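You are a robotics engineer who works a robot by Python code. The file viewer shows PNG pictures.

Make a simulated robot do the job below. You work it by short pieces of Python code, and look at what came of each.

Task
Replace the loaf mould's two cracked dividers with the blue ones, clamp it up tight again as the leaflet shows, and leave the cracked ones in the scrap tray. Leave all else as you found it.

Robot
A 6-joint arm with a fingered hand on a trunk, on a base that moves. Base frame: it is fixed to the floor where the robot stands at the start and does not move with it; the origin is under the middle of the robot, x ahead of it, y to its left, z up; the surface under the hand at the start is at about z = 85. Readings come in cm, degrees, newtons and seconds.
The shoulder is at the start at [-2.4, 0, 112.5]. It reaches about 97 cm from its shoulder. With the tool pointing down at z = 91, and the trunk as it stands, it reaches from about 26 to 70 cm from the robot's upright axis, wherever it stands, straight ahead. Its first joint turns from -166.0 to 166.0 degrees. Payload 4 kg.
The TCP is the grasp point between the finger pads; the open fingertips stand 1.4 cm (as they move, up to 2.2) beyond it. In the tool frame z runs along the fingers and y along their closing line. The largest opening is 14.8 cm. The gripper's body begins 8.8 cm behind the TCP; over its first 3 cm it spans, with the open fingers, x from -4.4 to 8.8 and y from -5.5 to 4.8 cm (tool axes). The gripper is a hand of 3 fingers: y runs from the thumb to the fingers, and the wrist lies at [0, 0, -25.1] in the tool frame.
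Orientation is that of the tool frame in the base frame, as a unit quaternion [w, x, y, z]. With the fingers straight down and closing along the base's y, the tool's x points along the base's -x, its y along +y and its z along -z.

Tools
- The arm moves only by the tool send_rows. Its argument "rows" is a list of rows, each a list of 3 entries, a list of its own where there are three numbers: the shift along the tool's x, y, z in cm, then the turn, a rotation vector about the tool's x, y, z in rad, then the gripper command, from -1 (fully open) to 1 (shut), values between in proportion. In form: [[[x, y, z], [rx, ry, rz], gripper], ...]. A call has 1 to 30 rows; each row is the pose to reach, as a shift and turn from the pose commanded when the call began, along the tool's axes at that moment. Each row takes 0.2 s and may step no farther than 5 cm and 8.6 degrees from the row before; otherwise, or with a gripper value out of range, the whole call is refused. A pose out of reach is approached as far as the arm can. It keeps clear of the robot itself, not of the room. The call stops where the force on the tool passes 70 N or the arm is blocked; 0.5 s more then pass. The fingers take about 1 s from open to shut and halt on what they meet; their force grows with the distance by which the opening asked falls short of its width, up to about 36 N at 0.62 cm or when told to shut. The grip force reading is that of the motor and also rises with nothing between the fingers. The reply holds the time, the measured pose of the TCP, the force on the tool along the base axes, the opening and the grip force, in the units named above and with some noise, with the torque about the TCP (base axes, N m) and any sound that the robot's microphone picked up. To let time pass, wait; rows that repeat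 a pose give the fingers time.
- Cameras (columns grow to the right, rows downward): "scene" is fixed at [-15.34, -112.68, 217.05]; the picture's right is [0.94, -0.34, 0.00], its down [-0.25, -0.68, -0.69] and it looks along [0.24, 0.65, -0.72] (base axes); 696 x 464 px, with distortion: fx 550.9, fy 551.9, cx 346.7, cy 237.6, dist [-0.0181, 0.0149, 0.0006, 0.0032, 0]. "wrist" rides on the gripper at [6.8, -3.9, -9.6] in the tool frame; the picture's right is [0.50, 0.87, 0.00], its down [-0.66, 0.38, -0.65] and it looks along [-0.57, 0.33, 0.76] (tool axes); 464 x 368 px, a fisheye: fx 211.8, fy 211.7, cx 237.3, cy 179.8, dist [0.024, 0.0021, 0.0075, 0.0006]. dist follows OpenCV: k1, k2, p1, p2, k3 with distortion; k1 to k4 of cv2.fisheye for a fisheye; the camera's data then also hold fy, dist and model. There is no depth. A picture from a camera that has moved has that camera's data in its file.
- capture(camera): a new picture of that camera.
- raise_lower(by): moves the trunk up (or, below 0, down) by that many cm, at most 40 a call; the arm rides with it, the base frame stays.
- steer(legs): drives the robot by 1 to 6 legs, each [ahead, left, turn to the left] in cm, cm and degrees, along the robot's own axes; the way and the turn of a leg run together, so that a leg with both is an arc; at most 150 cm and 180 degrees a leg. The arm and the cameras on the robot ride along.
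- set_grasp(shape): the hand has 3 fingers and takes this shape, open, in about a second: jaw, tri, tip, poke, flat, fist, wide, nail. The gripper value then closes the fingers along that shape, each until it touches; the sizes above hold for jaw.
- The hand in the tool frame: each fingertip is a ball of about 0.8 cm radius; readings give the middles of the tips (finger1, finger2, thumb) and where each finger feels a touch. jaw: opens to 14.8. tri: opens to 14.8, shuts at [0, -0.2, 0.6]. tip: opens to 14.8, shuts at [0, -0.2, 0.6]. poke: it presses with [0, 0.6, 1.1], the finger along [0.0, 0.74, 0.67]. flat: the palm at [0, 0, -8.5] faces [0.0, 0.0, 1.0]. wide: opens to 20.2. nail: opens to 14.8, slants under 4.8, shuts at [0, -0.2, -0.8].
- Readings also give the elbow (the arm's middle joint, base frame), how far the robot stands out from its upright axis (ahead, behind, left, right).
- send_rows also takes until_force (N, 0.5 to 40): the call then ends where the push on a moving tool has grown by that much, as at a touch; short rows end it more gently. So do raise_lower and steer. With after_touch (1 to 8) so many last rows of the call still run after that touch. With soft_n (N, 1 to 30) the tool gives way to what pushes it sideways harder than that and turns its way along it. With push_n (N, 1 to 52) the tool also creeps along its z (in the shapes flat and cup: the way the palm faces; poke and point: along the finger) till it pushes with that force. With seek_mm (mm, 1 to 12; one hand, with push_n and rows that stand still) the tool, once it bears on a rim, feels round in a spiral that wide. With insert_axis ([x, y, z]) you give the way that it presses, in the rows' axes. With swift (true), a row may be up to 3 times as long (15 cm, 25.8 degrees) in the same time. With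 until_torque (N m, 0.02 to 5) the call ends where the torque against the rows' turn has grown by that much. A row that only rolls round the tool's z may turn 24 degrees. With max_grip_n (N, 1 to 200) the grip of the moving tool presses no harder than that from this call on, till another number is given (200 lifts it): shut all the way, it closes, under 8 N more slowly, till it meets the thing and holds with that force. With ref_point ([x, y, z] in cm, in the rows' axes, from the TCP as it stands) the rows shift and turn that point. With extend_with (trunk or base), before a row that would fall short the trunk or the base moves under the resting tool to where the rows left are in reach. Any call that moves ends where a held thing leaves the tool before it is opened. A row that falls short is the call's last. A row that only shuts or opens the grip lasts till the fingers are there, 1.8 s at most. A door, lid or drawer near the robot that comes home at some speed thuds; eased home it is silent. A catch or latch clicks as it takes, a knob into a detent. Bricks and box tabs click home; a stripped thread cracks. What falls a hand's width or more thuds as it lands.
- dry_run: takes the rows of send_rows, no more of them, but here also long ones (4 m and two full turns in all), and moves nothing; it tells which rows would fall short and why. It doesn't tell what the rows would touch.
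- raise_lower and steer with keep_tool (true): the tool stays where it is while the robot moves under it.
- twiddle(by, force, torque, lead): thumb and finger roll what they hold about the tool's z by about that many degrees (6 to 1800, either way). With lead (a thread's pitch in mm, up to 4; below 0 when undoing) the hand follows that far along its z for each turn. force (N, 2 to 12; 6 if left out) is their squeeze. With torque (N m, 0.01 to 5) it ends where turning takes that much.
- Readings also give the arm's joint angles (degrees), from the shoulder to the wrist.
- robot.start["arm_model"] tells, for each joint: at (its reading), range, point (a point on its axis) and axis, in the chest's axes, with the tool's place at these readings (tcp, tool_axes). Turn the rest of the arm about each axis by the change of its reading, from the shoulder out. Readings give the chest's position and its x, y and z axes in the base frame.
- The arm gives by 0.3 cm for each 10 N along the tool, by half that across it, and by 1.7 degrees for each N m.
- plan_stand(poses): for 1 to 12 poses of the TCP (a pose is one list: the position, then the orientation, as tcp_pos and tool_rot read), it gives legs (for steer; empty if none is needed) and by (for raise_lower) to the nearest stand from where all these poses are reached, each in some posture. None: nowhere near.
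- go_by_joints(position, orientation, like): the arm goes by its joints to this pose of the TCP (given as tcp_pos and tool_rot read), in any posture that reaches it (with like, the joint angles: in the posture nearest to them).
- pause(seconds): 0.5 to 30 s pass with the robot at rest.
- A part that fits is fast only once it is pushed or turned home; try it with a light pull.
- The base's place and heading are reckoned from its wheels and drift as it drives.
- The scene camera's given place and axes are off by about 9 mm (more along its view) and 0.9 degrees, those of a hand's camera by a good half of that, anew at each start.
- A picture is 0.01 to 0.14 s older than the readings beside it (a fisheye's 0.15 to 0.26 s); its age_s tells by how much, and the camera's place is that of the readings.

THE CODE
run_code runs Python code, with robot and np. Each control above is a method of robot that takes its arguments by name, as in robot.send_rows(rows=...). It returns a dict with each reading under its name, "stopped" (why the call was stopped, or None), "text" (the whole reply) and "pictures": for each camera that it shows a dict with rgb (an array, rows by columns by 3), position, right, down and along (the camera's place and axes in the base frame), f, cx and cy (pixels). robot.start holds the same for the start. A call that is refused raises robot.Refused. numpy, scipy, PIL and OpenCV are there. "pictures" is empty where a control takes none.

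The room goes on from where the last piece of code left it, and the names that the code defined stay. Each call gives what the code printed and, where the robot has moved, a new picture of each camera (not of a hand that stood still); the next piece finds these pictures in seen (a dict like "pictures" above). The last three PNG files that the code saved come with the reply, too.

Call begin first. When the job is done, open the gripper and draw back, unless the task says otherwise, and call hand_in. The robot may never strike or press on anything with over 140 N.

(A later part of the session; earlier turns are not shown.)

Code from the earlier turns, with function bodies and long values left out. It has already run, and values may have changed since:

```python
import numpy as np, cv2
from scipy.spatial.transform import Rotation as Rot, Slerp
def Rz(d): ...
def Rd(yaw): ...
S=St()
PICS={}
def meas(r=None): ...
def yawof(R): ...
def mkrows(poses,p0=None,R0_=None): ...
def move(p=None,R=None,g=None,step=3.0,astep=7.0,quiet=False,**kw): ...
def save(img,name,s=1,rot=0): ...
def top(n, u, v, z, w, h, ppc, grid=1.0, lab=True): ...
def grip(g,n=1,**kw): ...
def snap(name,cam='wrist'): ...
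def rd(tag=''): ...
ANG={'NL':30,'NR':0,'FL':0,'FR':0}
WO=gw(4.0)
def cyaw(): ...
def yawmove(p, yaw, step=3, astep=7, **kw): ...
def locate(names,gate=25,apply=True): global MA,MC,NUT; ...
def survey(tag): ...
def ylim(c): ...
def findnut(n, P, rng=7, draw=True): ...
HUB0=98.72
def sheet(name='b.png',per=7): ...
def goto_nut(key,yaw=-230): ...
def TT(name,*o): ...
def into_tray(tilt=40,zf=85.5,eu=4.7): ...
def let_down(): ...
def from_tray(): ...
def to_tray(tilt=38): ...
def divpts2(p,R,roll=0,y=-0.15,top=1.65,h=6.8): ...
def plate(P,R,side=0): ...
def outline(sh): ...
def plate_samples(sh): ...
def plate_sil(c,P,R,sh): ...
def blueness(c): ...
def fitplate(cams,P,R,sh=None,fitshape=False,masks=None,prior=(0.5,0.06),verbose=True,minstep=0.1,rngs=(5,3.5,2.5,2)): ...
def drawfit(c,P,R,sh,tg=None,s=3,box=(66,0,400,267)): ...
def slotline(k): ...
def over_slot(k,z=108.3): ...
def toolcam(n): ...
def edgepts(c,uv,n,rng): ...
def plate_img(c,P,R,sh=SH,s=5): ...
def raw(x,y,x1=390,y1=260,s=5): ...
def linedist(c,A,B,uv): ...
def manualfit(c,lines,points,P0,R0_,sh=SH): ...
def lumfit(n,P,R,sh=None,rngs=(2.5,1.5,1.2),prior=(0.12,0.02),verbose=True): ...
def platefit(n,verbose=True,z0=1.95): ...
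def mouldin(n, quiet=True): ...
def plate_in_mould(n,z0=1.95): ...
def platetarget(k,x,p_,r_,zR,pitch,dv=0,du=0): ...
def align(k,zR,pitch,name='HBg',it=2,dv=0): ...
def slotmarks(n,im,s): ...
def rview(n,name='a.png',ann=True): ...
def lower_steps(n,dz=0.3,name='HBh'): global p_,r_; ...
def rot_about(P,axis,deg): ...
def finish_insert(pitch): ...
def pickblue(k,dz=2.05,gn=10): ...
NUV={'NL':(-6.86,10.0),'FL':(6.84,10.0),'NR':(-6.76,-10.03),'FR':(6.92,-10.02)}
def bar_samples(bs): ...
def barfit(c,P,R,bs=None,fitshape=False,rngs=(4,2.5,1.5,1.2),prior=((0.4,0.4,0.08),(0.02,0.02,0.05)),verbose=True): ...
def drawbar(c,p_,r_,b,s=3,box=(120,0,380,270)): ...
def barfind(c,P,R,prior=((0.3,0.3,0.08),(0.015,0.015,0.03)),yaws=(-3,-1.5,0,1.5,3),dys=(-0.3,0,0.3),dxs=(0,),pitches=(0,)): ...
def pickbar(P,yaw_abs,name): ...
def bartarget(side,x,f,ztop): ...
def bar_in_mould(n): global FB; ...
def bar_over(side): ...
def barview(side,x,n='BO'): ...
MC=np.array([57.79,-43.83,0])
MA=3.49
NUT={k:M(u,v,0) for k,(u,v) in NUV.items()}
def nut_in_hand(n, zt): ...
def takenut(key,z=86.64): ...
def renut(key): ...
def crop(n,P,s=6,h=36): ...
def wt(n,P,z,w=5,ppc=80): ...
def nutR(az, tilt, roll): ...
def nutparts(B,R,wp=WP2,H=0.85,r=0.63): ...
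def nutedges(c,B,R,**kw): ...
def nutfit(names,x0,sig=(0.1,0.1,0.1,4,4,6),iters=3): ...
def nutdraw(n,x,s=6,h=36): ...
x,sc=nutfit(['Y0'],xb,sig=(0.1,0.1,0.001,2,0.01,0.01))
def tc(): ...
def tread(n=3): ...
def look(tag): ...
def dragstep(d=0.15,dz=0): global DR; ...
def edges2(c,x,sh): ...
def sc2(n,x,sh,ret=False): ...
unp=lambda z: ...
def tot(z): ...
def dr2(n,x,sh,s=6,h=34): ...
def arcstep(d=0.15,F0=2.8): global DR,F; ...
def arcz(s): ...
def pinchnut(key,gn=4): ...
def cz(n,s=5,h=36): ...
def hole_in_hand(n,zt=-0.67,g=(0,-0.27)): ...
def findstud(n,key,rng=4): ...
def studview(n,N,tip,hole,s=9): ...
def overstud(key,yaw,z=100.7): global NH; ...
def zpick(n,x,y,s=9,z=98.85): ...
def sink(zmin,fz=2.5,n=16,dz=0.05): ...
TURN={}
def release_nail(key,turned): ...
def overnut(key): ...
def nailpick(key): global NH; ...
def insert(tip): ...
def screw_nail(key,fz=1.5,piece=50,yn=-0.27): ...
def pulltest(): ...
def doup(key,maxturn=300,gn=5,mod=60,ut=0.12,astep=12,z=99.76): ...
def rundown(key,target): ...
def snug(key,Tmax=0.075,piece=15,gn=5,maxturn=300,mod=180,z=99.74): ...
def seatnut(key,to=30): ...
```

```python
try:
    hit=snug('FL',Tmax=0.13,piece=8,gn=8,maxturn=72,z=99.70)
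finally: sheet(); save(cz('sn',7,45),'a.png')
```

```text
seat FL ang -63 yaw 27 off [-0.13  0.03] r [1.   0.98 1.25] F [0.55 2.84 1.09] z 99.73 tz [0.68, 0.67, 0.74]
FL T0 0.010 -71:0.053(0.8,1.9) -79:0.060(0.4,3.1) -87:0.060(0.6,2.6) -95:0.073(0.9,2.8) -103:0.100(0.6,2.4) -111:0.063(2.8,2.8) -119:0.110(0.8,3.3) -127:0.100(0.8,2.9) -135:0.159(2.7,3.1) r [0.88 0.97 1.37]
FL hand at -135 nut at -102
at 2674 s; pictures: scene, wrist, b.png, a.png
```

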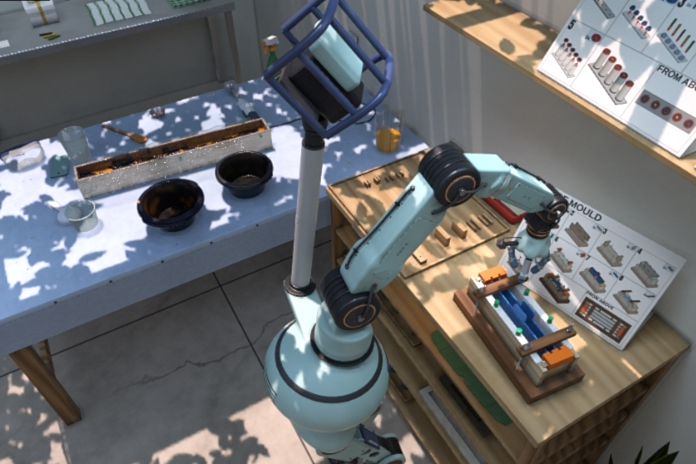

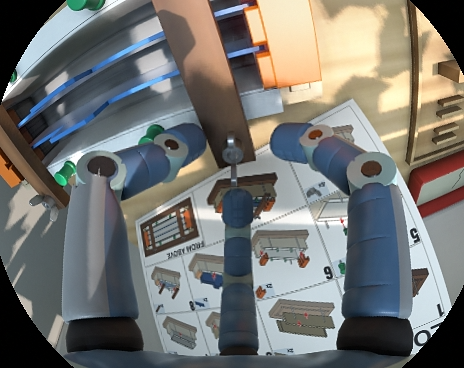

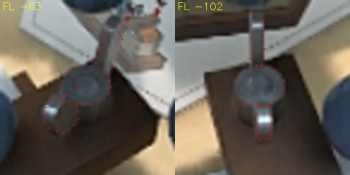

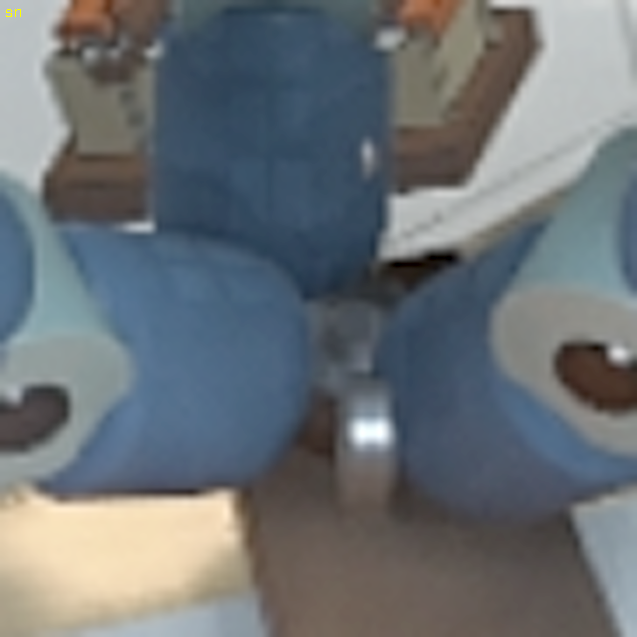

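```python
def nip(key,**kw):
    goto_nut(key,ylim(NUT[key])[1]-20)
    try:
        hit=snug(key,Tmax=0.13,piece=8,gn=8,maxturn=96,z=99.70)
    finally: sheet(); save(cz('sn',7,45),'a.png')
nip('NL')
```

```text
seat NL ang -90 yaw -0 off [ 0.06 -0.08] r [1.02 1.09 1.15] F [1.32 0.85 1.49] z 99.62 tz [0.66, 0.77, 0.78]
NL T0 -0.022 -98:0.003(0.8,2.8) -106:0.050(0.2,2.8) -114:0.103(1.4,2.8) -122:0.110(0.9,2.3) -130:0.131(0.4,2.4) r [0.88 0.98 1.34]
NL hand at -130 nut at -99
at 2711 s; pictures: scene, wrist, b.png, a.png
```

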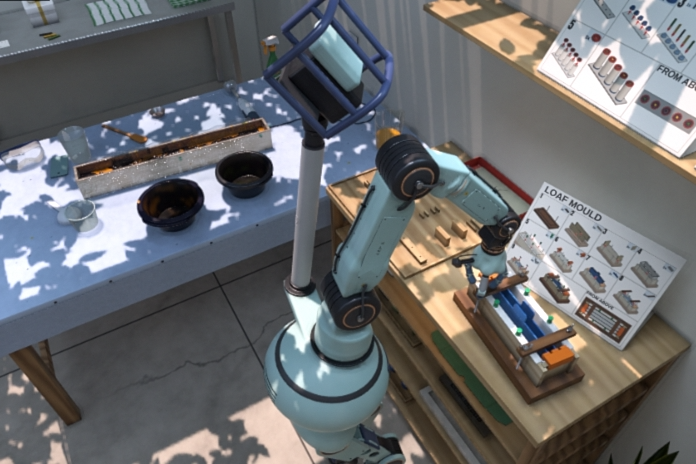

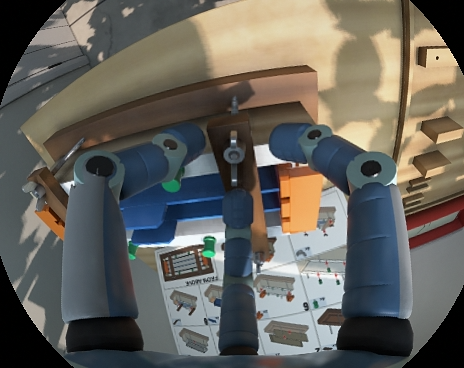

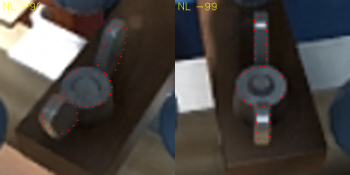

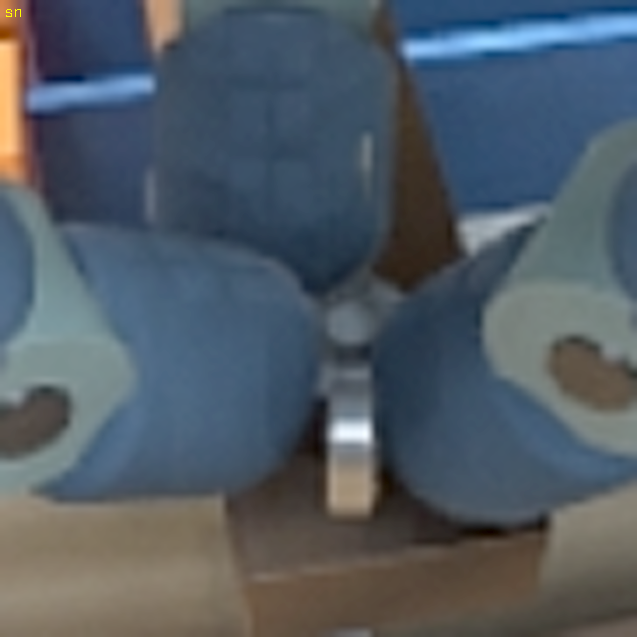

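```python
nip('FR')
```

```text
seat FR ang -69 yaw 21 off [-0.15  0.09] r [0.76 1.02 0.79] F [-3.17  1.59  1.73] z 99.91 tz [0.72, None, 1.02]
FR T0 -0.012 -77:-0.013(1.4,3.7) -85:0.020(2.4,4.2) -93:0.040(1.1,5.7) -101:0.057(2.8,5.1) -109:0.050(1.0,5.9) -117:0.087(1.1,5.7) -125:0.050(3.1,5.8) -133:0.090(1.8,5.5) -141:0.093(2.3,5.8) -149:0.100(1.8,6.2) -157:0.115(2.8,6.0) -165:0.125(0.5,6.2) -173:0.139(1.6,6.1) r [0.57 0.98 0.81]
FR hand at -173 nut at -138
at 2770 s; pictures: scene, wrist, b.png, a.png
```

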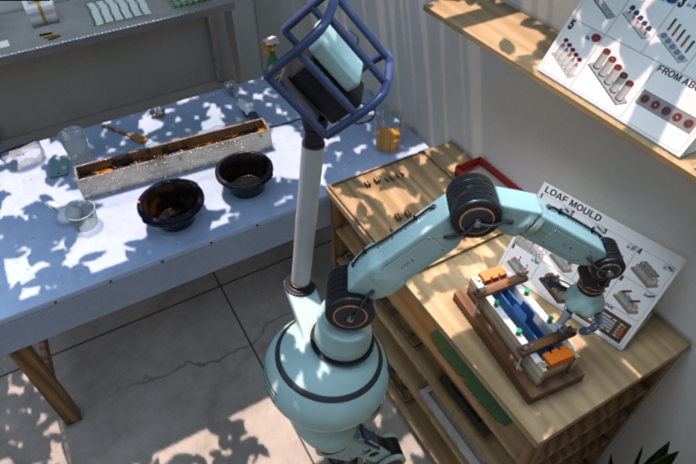

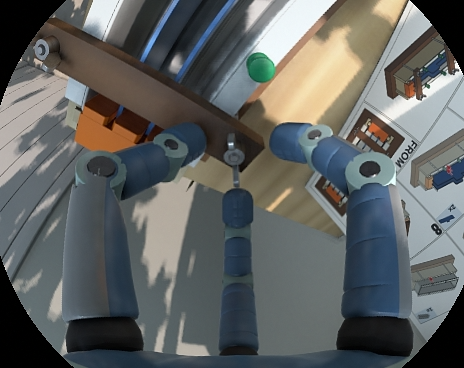

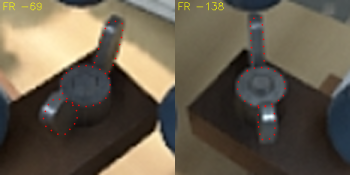

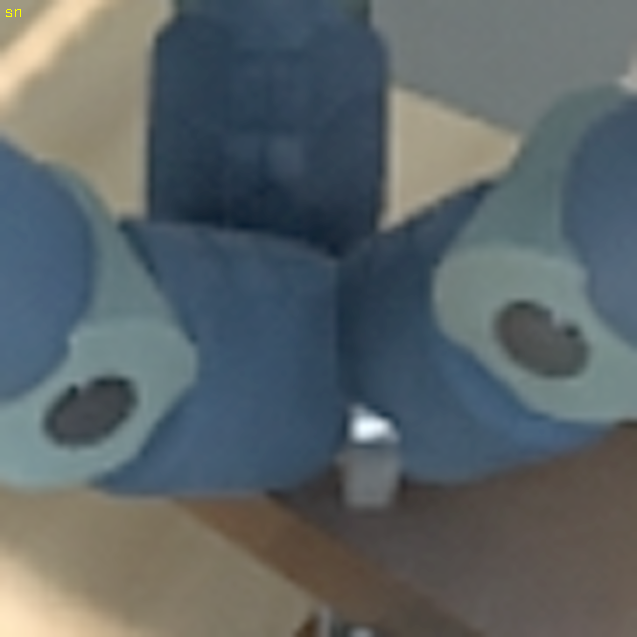

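```python
nip('NR'); print(ANG,{k:TURN[k][0]+TURN[k][1]-ANG[k] for k in ANG})
```

```text
seat NR ang -105 yaw -15 off [-0.01  0.17] r [1.06 1.05 1.34] F [1.77 1.2  0.21] z 99.7 tz [0.67, 0.68, 0.73]
NR T0 0.020 -113:0.030(0.1,1.8) -121:0.083(2.7,3.1) -129:0.057(0.9,2.4) -137:0.122(0.2,3.3) -145:0.067(0.7,2.9) -153:0.110(0.2,2.8) -161:0.144(2.4,2.7) r [0.94 0.9  1.35]
NR hand at -161 nut at -129
{'NL': np.float64(-99.48999999999998), 'NR': np.float64(-129.49), 'FL': np.float64(-102.49000000000001), 'FR': np.float64(-138.49)} {'NL': np.float64(1496.999518508971), 'NR': np.float64(1509.000002730796), 'FL': np.float64(1505.9998255959867), 'FR': np.float64(1520.9998035427343)}
at 2812 s; pictures: scene, wrist, b.png, a.png
```

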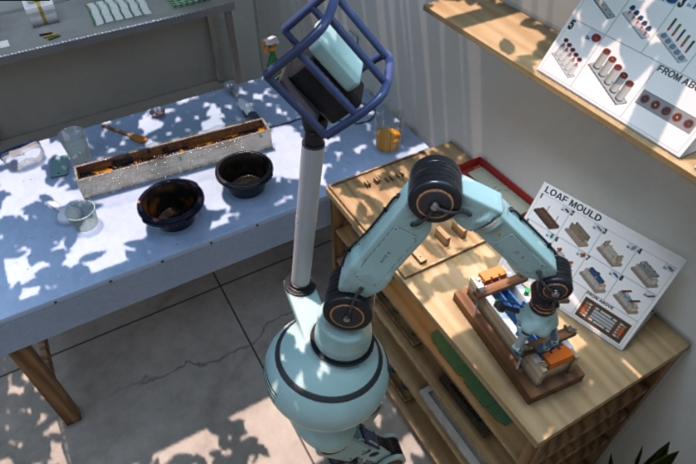

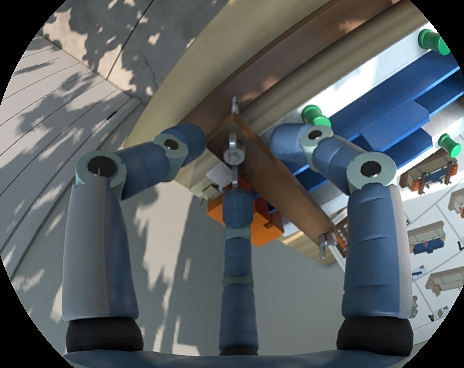

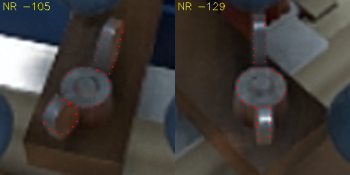

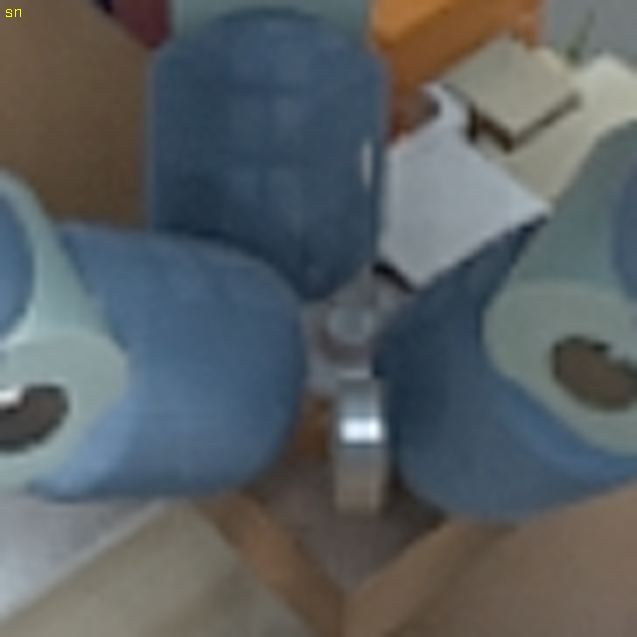

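```python
move(S.p+[0,0,5.5],quiet=True); grip(-1,max_grip_n=20)
nm=survey('S11'); locate(nm,gate=10,apply=False)
save(np.hstack([cv2.resize(PICS[n]['rgb'][20:260,60:420],None,fx=2,fy=2,interpolation=cv2.INTER_CUBIC)[::-1,::-1] for n in (nm[0],nm[2])]),'a.png')
save(top(nm[1],0,0,96.2,38,20,30),'b.png')
print(list(PICS.keys())[:60])
```

```text
mould [ 57.8  -43.84   3.49] shift [ 0.01 -0.01 -0.  ] n 12 rms 0.52
['L1', 'B1', 'M1', 'L2', 'M2', 'C1', 'C2', 'C3', 'C4', 'C5', 'tmp', 'N1', 'D1', 'D2', 'D3', 'D4', 'D5', 'D6', 'D7', 'D8', 'D9', 'D10', 'D11', 'D12', 'N2', 'N3', 'N4', 'U0', 'U1', 'U2', 'U3', 'H1', 'B2', 'P_NL', 'P2_NL', 'V_FL_30', 'V_FL_210', 'V_FR_210', 'V_FR_30', 'V_NR_30', 'V_NR_210', 'E1', 'S1_30', 'S1_120', 'S1_210', 'W1', 'cur', 'H_NR', 'P_NR', 'H_FR', 'P_FR', 'H_FL', 'P_FL', 'S2_30', 'S2_120', 'S2_210', 'G1', 'G2', 'G3', 'G4']
at 2824 s; pictures: scene, wrist, a.png, b.png
```

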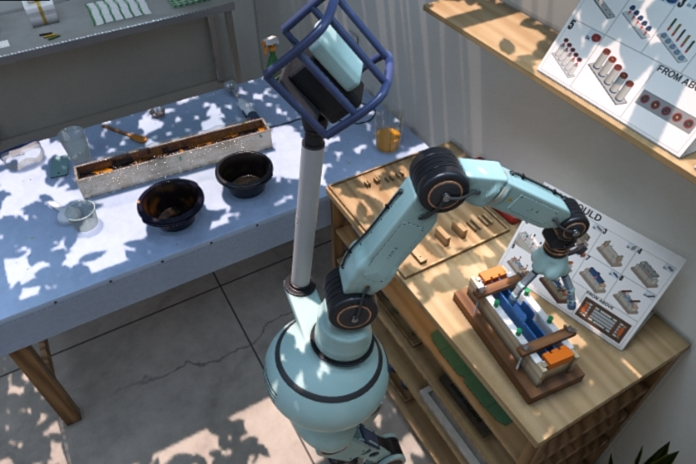

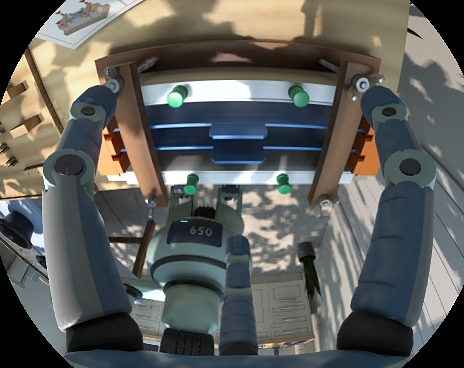

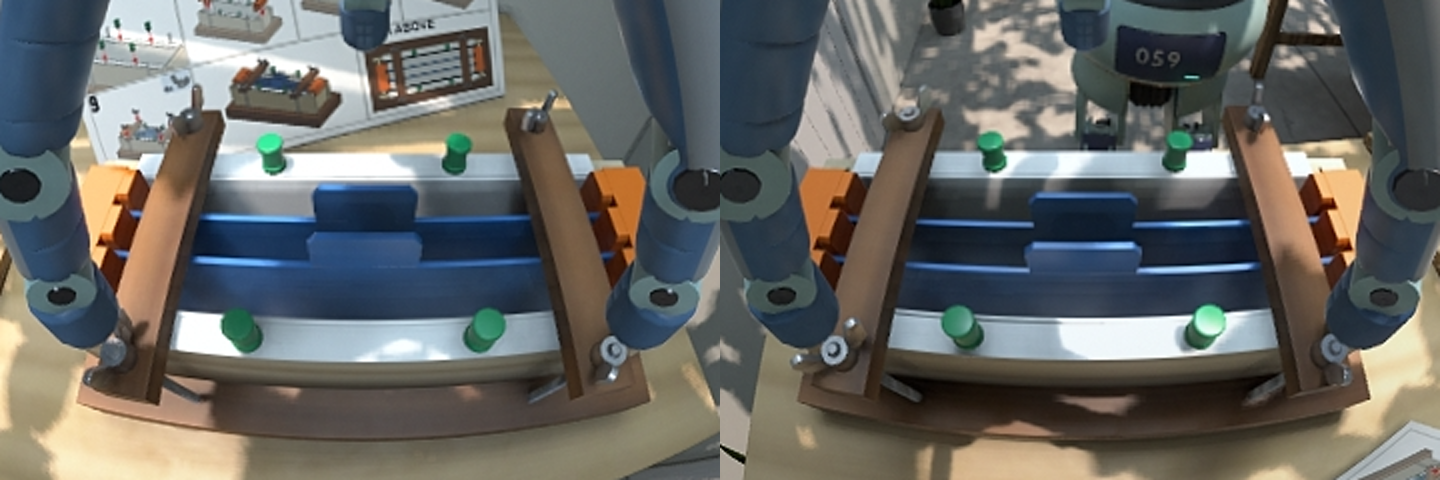

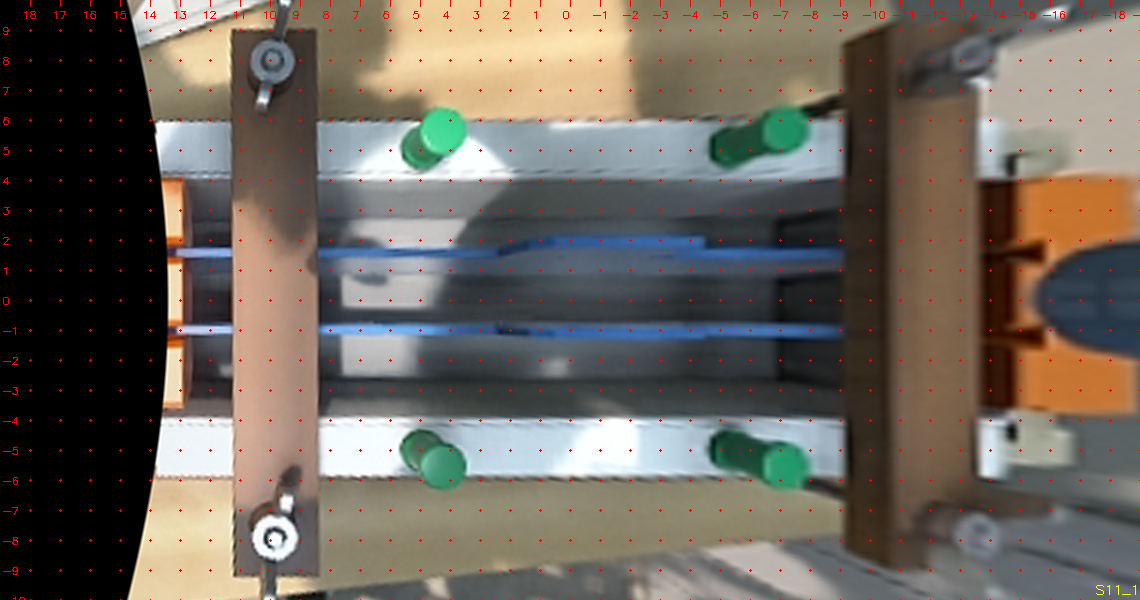

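```python
grip(WO); rows=[]
for old,key in (('V_FR_210','FR'),('V_NR_210','NR')):
    p0,R0=PICS[old]['tcp']; MC0=np.array([57.91,-42.13,0]); MA0=2.04
    Q=Rz(MA-MA0); p=MC+Q@(p0-MC0); R=Q@R0; print(old,p0,p)
    assert p[2]>100.3
    move([p[0],p[1],105],R,quiet=True); move(p,R,step=0.8,quiet=True,until_force=4); snap('F_'+key)
    a=findnut(old,MC0+Rz(MA0)@np.r_[NUV[key],HUB0],draw=False); b=findnut('F_'+key,NUT[key]+[0,0,HUB0],draw=False)
    g=lambda n,P:(255*(crop(n,P,8,26)/255.)**0.7).astype(np.uint8)
    rows.append(np.hstack([g(old,a['P']),g('F_'+key,b['P'])]))
    move([p[0],p[1],105],quiet=True)
save(np.vstack(rows),'a.png')
```

```text
V_FR_210 [ 65.04 -52.11 103.28] [ 65.17 -53.63 103.28]
V_NR_210 [ 51.38 -52.43 103.04] [ 51.52 -54.29 103.04]
at 2833 s; pictures: scene, wrist, a.png
```

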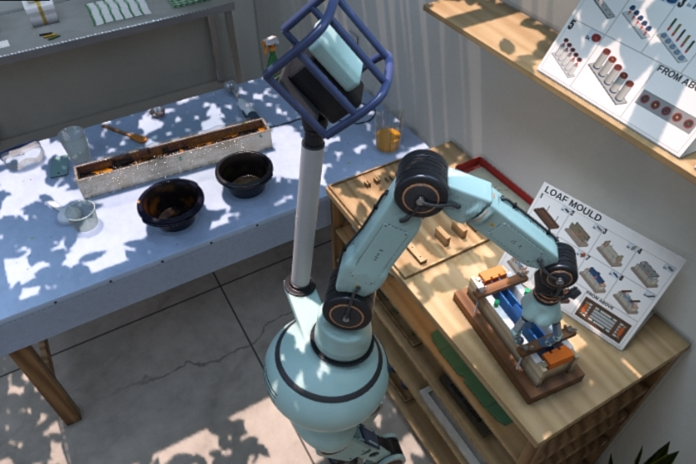

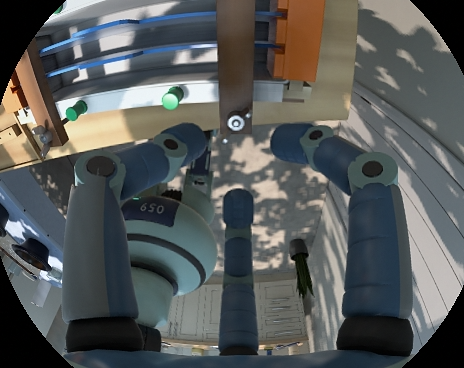

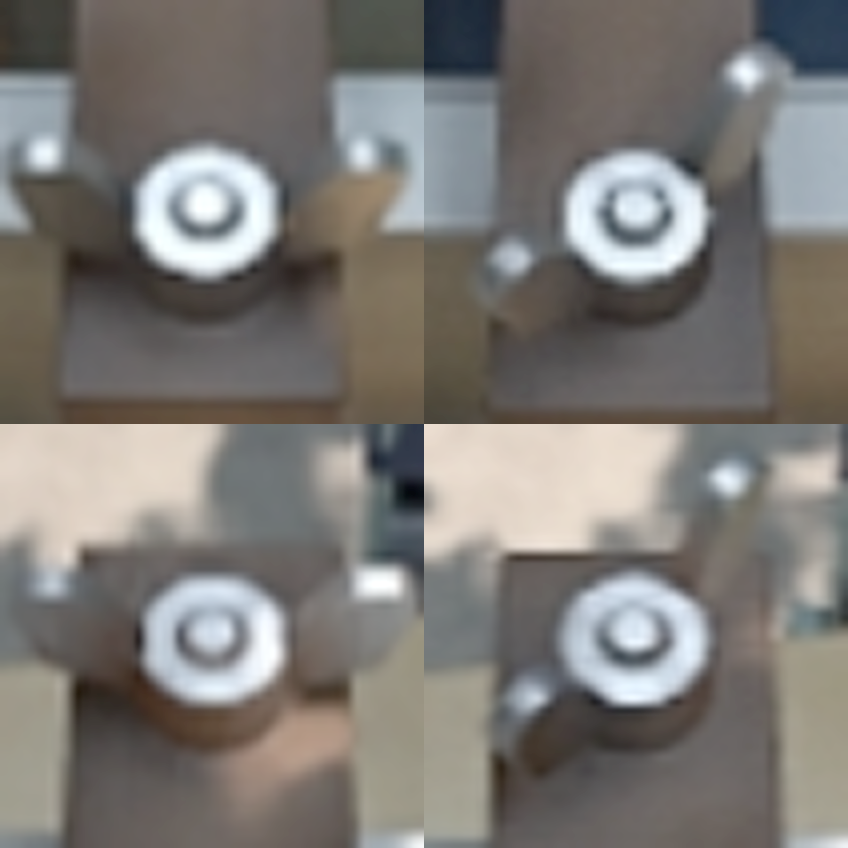

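```python
move([S.p[0],S.p[1],110],quiet=True); grip(-1)
yawmove([60,0,110],-30); snap('TRAY')
save(cv2.resize(PICS['TRAY']['rgb'],None,fx=2.2,fy=2.2,interpolation=cv2.INTER_CUBIC)[::-1,::-1],'a.png')
yawmove([44,-18,116],-30); snap('END'); rd()
sc=robot.capture(camera='scene')['pictures']['scene']['rgb']; s0=robot.start['pictures']['scene']['rgb']
save(np.hstack([cv2.resize(i[110:430,320:696],None,fx=2,fy=2,interpolation=cv2.INTER_CUBIC) for i in (s0,sc)]),'b.png')
```

```text
Traceback (most recent call last):
  File "code175", line 2, in <module>
    yawmove([60,0,110],-30); snap('TRAY')
    ~~~~~~~^^^^^^^^^^^^^^^^
  File "code32", line 12, in yawmove
    r=send(P[i:i+30],**kw)
  File "code47", line 4, in send
    r=_send(poses,**kw)
  File "code3", line 25, in send
    r=robot.send_rows(rows=mkrows(poses),**kw); S.r=r
Refused: row 1 steps farther than a row can; nothing moved
at 2836 s; pictures: scene, wrist
```

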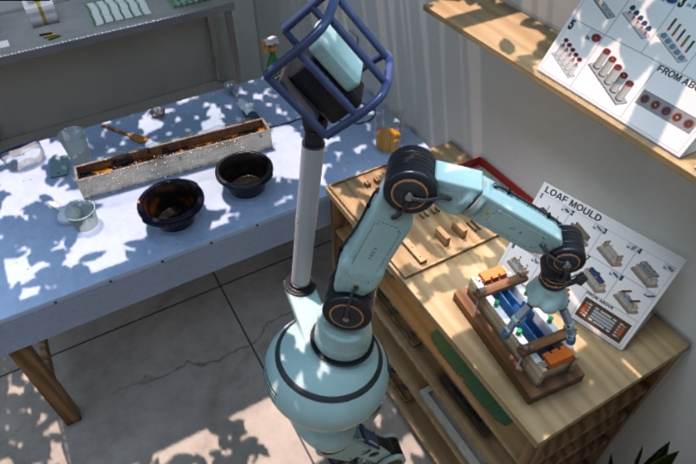

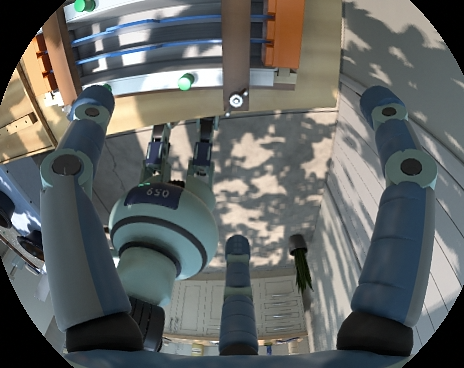

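```python
print(S.p,meas()[0],cyaw(),yawof(S.R),yawof(meas()[1]),np.linalg.det(S.R)); print(S.R, S.R.T@S.R); print(S.r['joint angles'])
```

```text
[ 51.52 -54.29 110.  ] [ 51.44 -54.35 109.76] -209.91802541652342 153.5719745834766 153.28934122100083 0.9999999999999997
[[ 0.9  -0.45  0.01]
 [-0.45 -0.9  -0.  ]
 [ 0.01  0.   -1.  ]] [[ 1. -0. -0.]
 [-0.  1. -0.]
 [-0. -0.  1.]]
[29.1, 5.3, 0.0, 107.1, 4.3, 60.7, 85.9]
at 2836 s; pictures: none, as the robot has not moved
```

```python
y0=cyaw(); p0=S.p.copy(); pp=np.array([60,0,110.]); n=26; E=Rot.from_matrix(S.R@Rd(MA+y0).T).as_rotvec(); print(E,y0)
PP=[(p0+(pp-p0)*i/n,Rot.from_rotvec(E*(1-i/n)).as_matrix()@Rd(MA+y0+(-30-y0)*i/n),S.g) for i in range(1,n+1)]
rr=mkrows(PP); print(rr[0],rr[1],rr[-1]); print(S.r['text'])
```

```text
[-0.   -0.   -2.66] -209.91802541652342
[[-0.6373838477282723, -2.0150431229292507, -0.005281847275694752], [0.0018371336929491019, 3.1175602062154224e-06, -0.22288439987166328], -1.0] [[-1.2747676954565477, -4.030086245858492, -0.01056369455138953], [0.0036742673858982037, 6.235120412432718e-06, -0.44576879974332634], -1.0] [[-16.57198004093509, -52.39112119616043, -0.13732802916806364], [-0.004022174164035285, -6.825507672302107e-06, 0.4879774826246955], -1.0]
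clock: 2835.5
tcp_pos: [51.44, -54.35, 109.76]
tool_rot: [0.001, 0.973, -0.231, 0.004]
contact_force: [0.5, 0.1, -0.1]
mean force: [0.1, -0.11, 0.06]
torque: [-0.02, 0.0, -0.01]
grip_width: 14.78
finger_force: 0.0
shape: tip
fingertips: [[7.11, 4.07, 0.61], [-7.09, 4.14, 0.58], [0.02, -8.26, 0.58]]
joint angles: [29.1, 5.3, 0.0, 107.1, 4.3, 60.7, 85.9]
elbow: [23.42, -38.11, 148.2]
joints allow a turn about the tool's z of: [80.0, -250.0]
trunk travel left (down, up): [-27.5, 4.2]
robot x, y, heading: [14.99, -34.76, 0.3]
stands out: [47.3, 27.8, 35.7, 27.9]
chest position: [9.33, -34.67, 112.86]
chest axes: [[0.9912, 0.0044, -0.1322], [-0.0045, 1.0, 0.0], [0.1322, 0.0006, 0.9912]]
at 2836 s; pictures: none, as the robot has not moved
```

```python
R0=np.diag([-1.,1.,-1.])
assert np.linalg.norm(Rot.from_matrix(S.R@Rd(MA+cyaw()).T).as_rotvec())<0.03
yawmove([52,-20,110],-100); yawmove([60,0,110],-30); snap('TRAY')
save(cv2.resize(PICS['TRAY']['rgb'],None,fx=2.2,fy=2.2,interpolation=cv2.INTER_CUBIC)[::-1,::-1],'a.png')
yawmove([44,-14,116],-30); snap('END'); rd()
sc=robot.capture(camera='scene')['pictures']['scene']['rgb']; s0=robot.start['pictures']['scene']['rgb']
save(np.hstack([cv2.resize(i[110:430,320:696],None,fx=2,fy=2,interpolation=cv2.INTER_CUBIC) for i in (s0,sc)]),'b.png')
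```

```text
 t=2844.6 uvz [-11.95  30.56 115.91] yaw -30.1 F [-0.22, 0.04, -0.04] T [0.03, -0.03, 0.0] w 14.72 ff 0.1 tips [[7.11, 4.07, 0.61], [-7.09, 4.14, 0.58], [-0.01, -8.12, 0.63]] touch None stop None []
at 2845 s; pictures: scene, wrist, a.png, b.png
```

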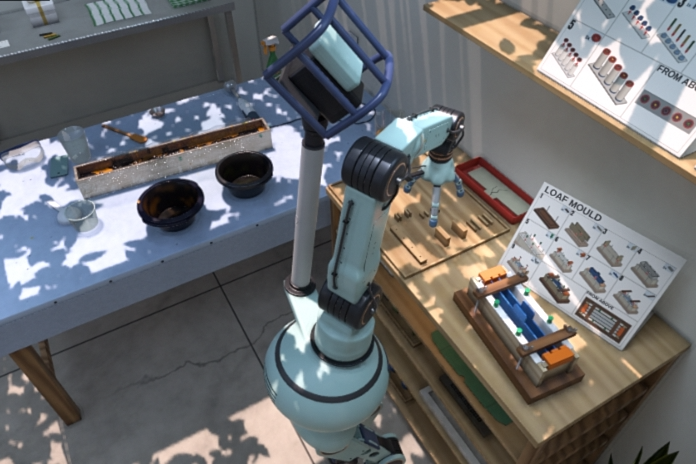

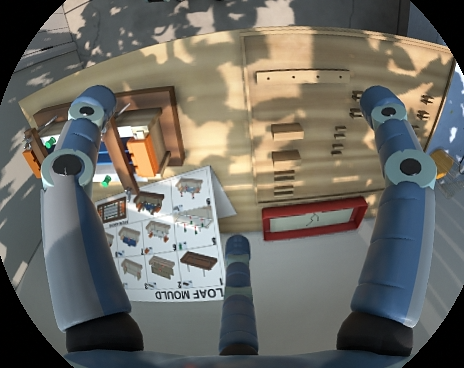

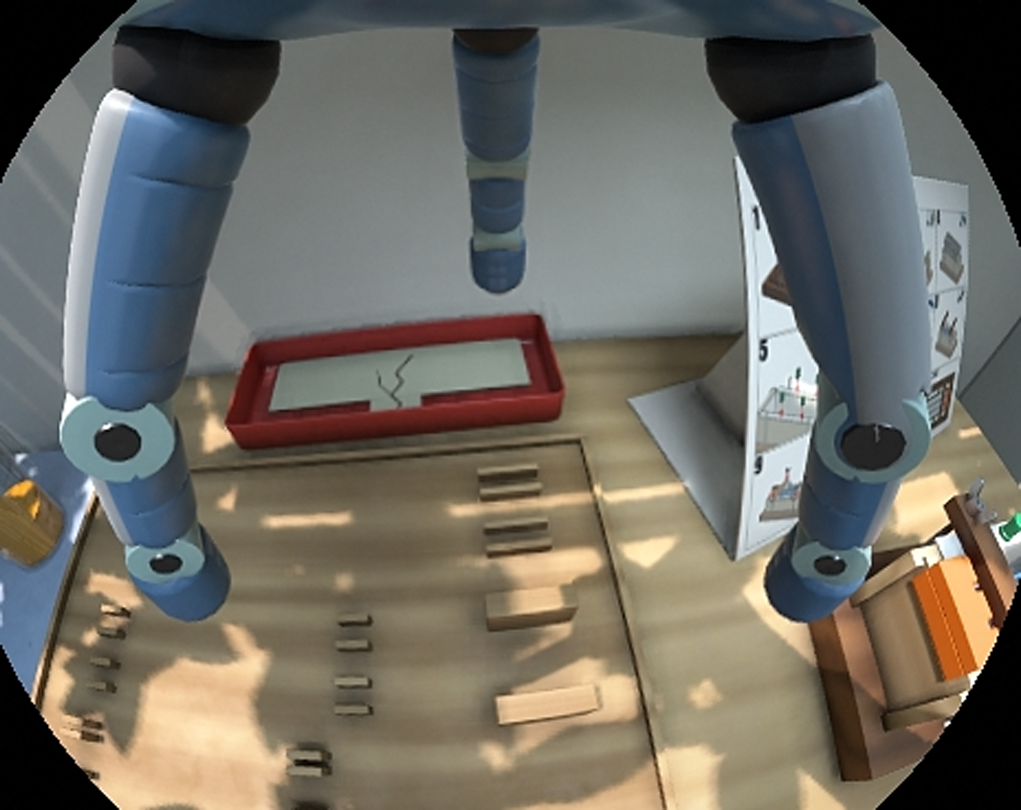

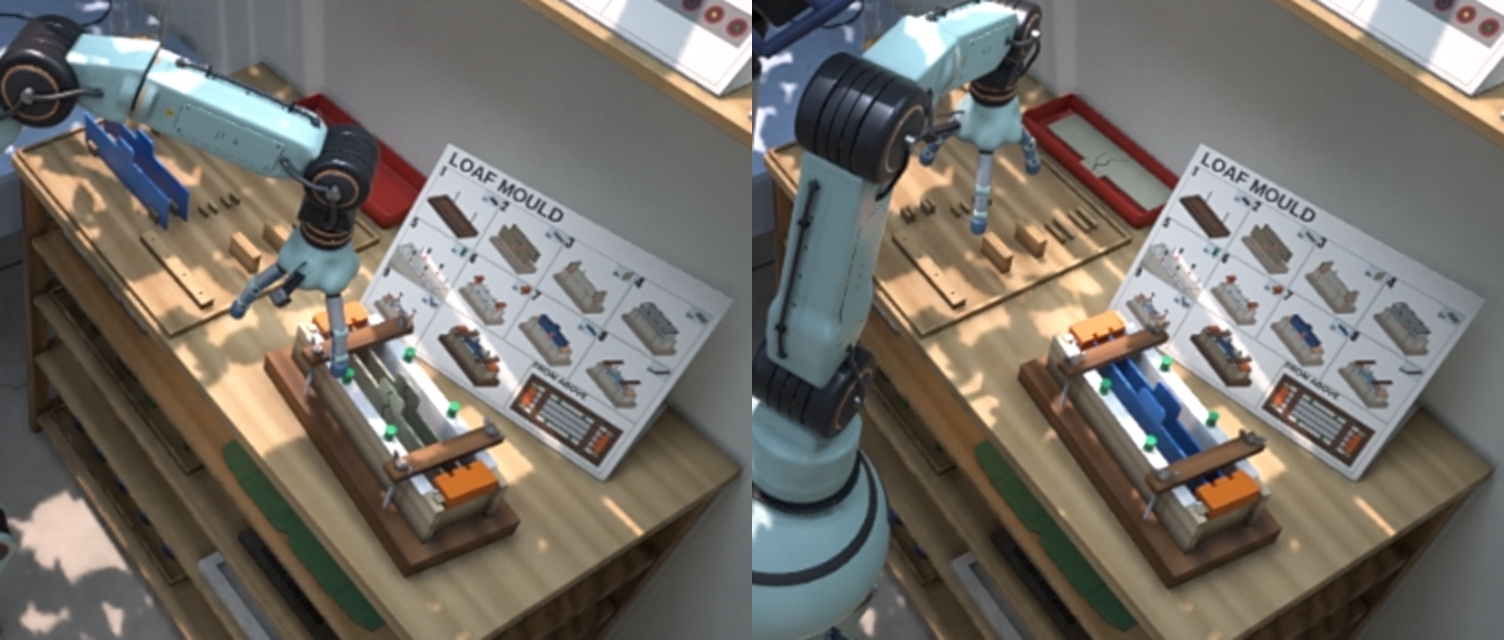

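Request:
hand_in()

```text
Handed in.
```

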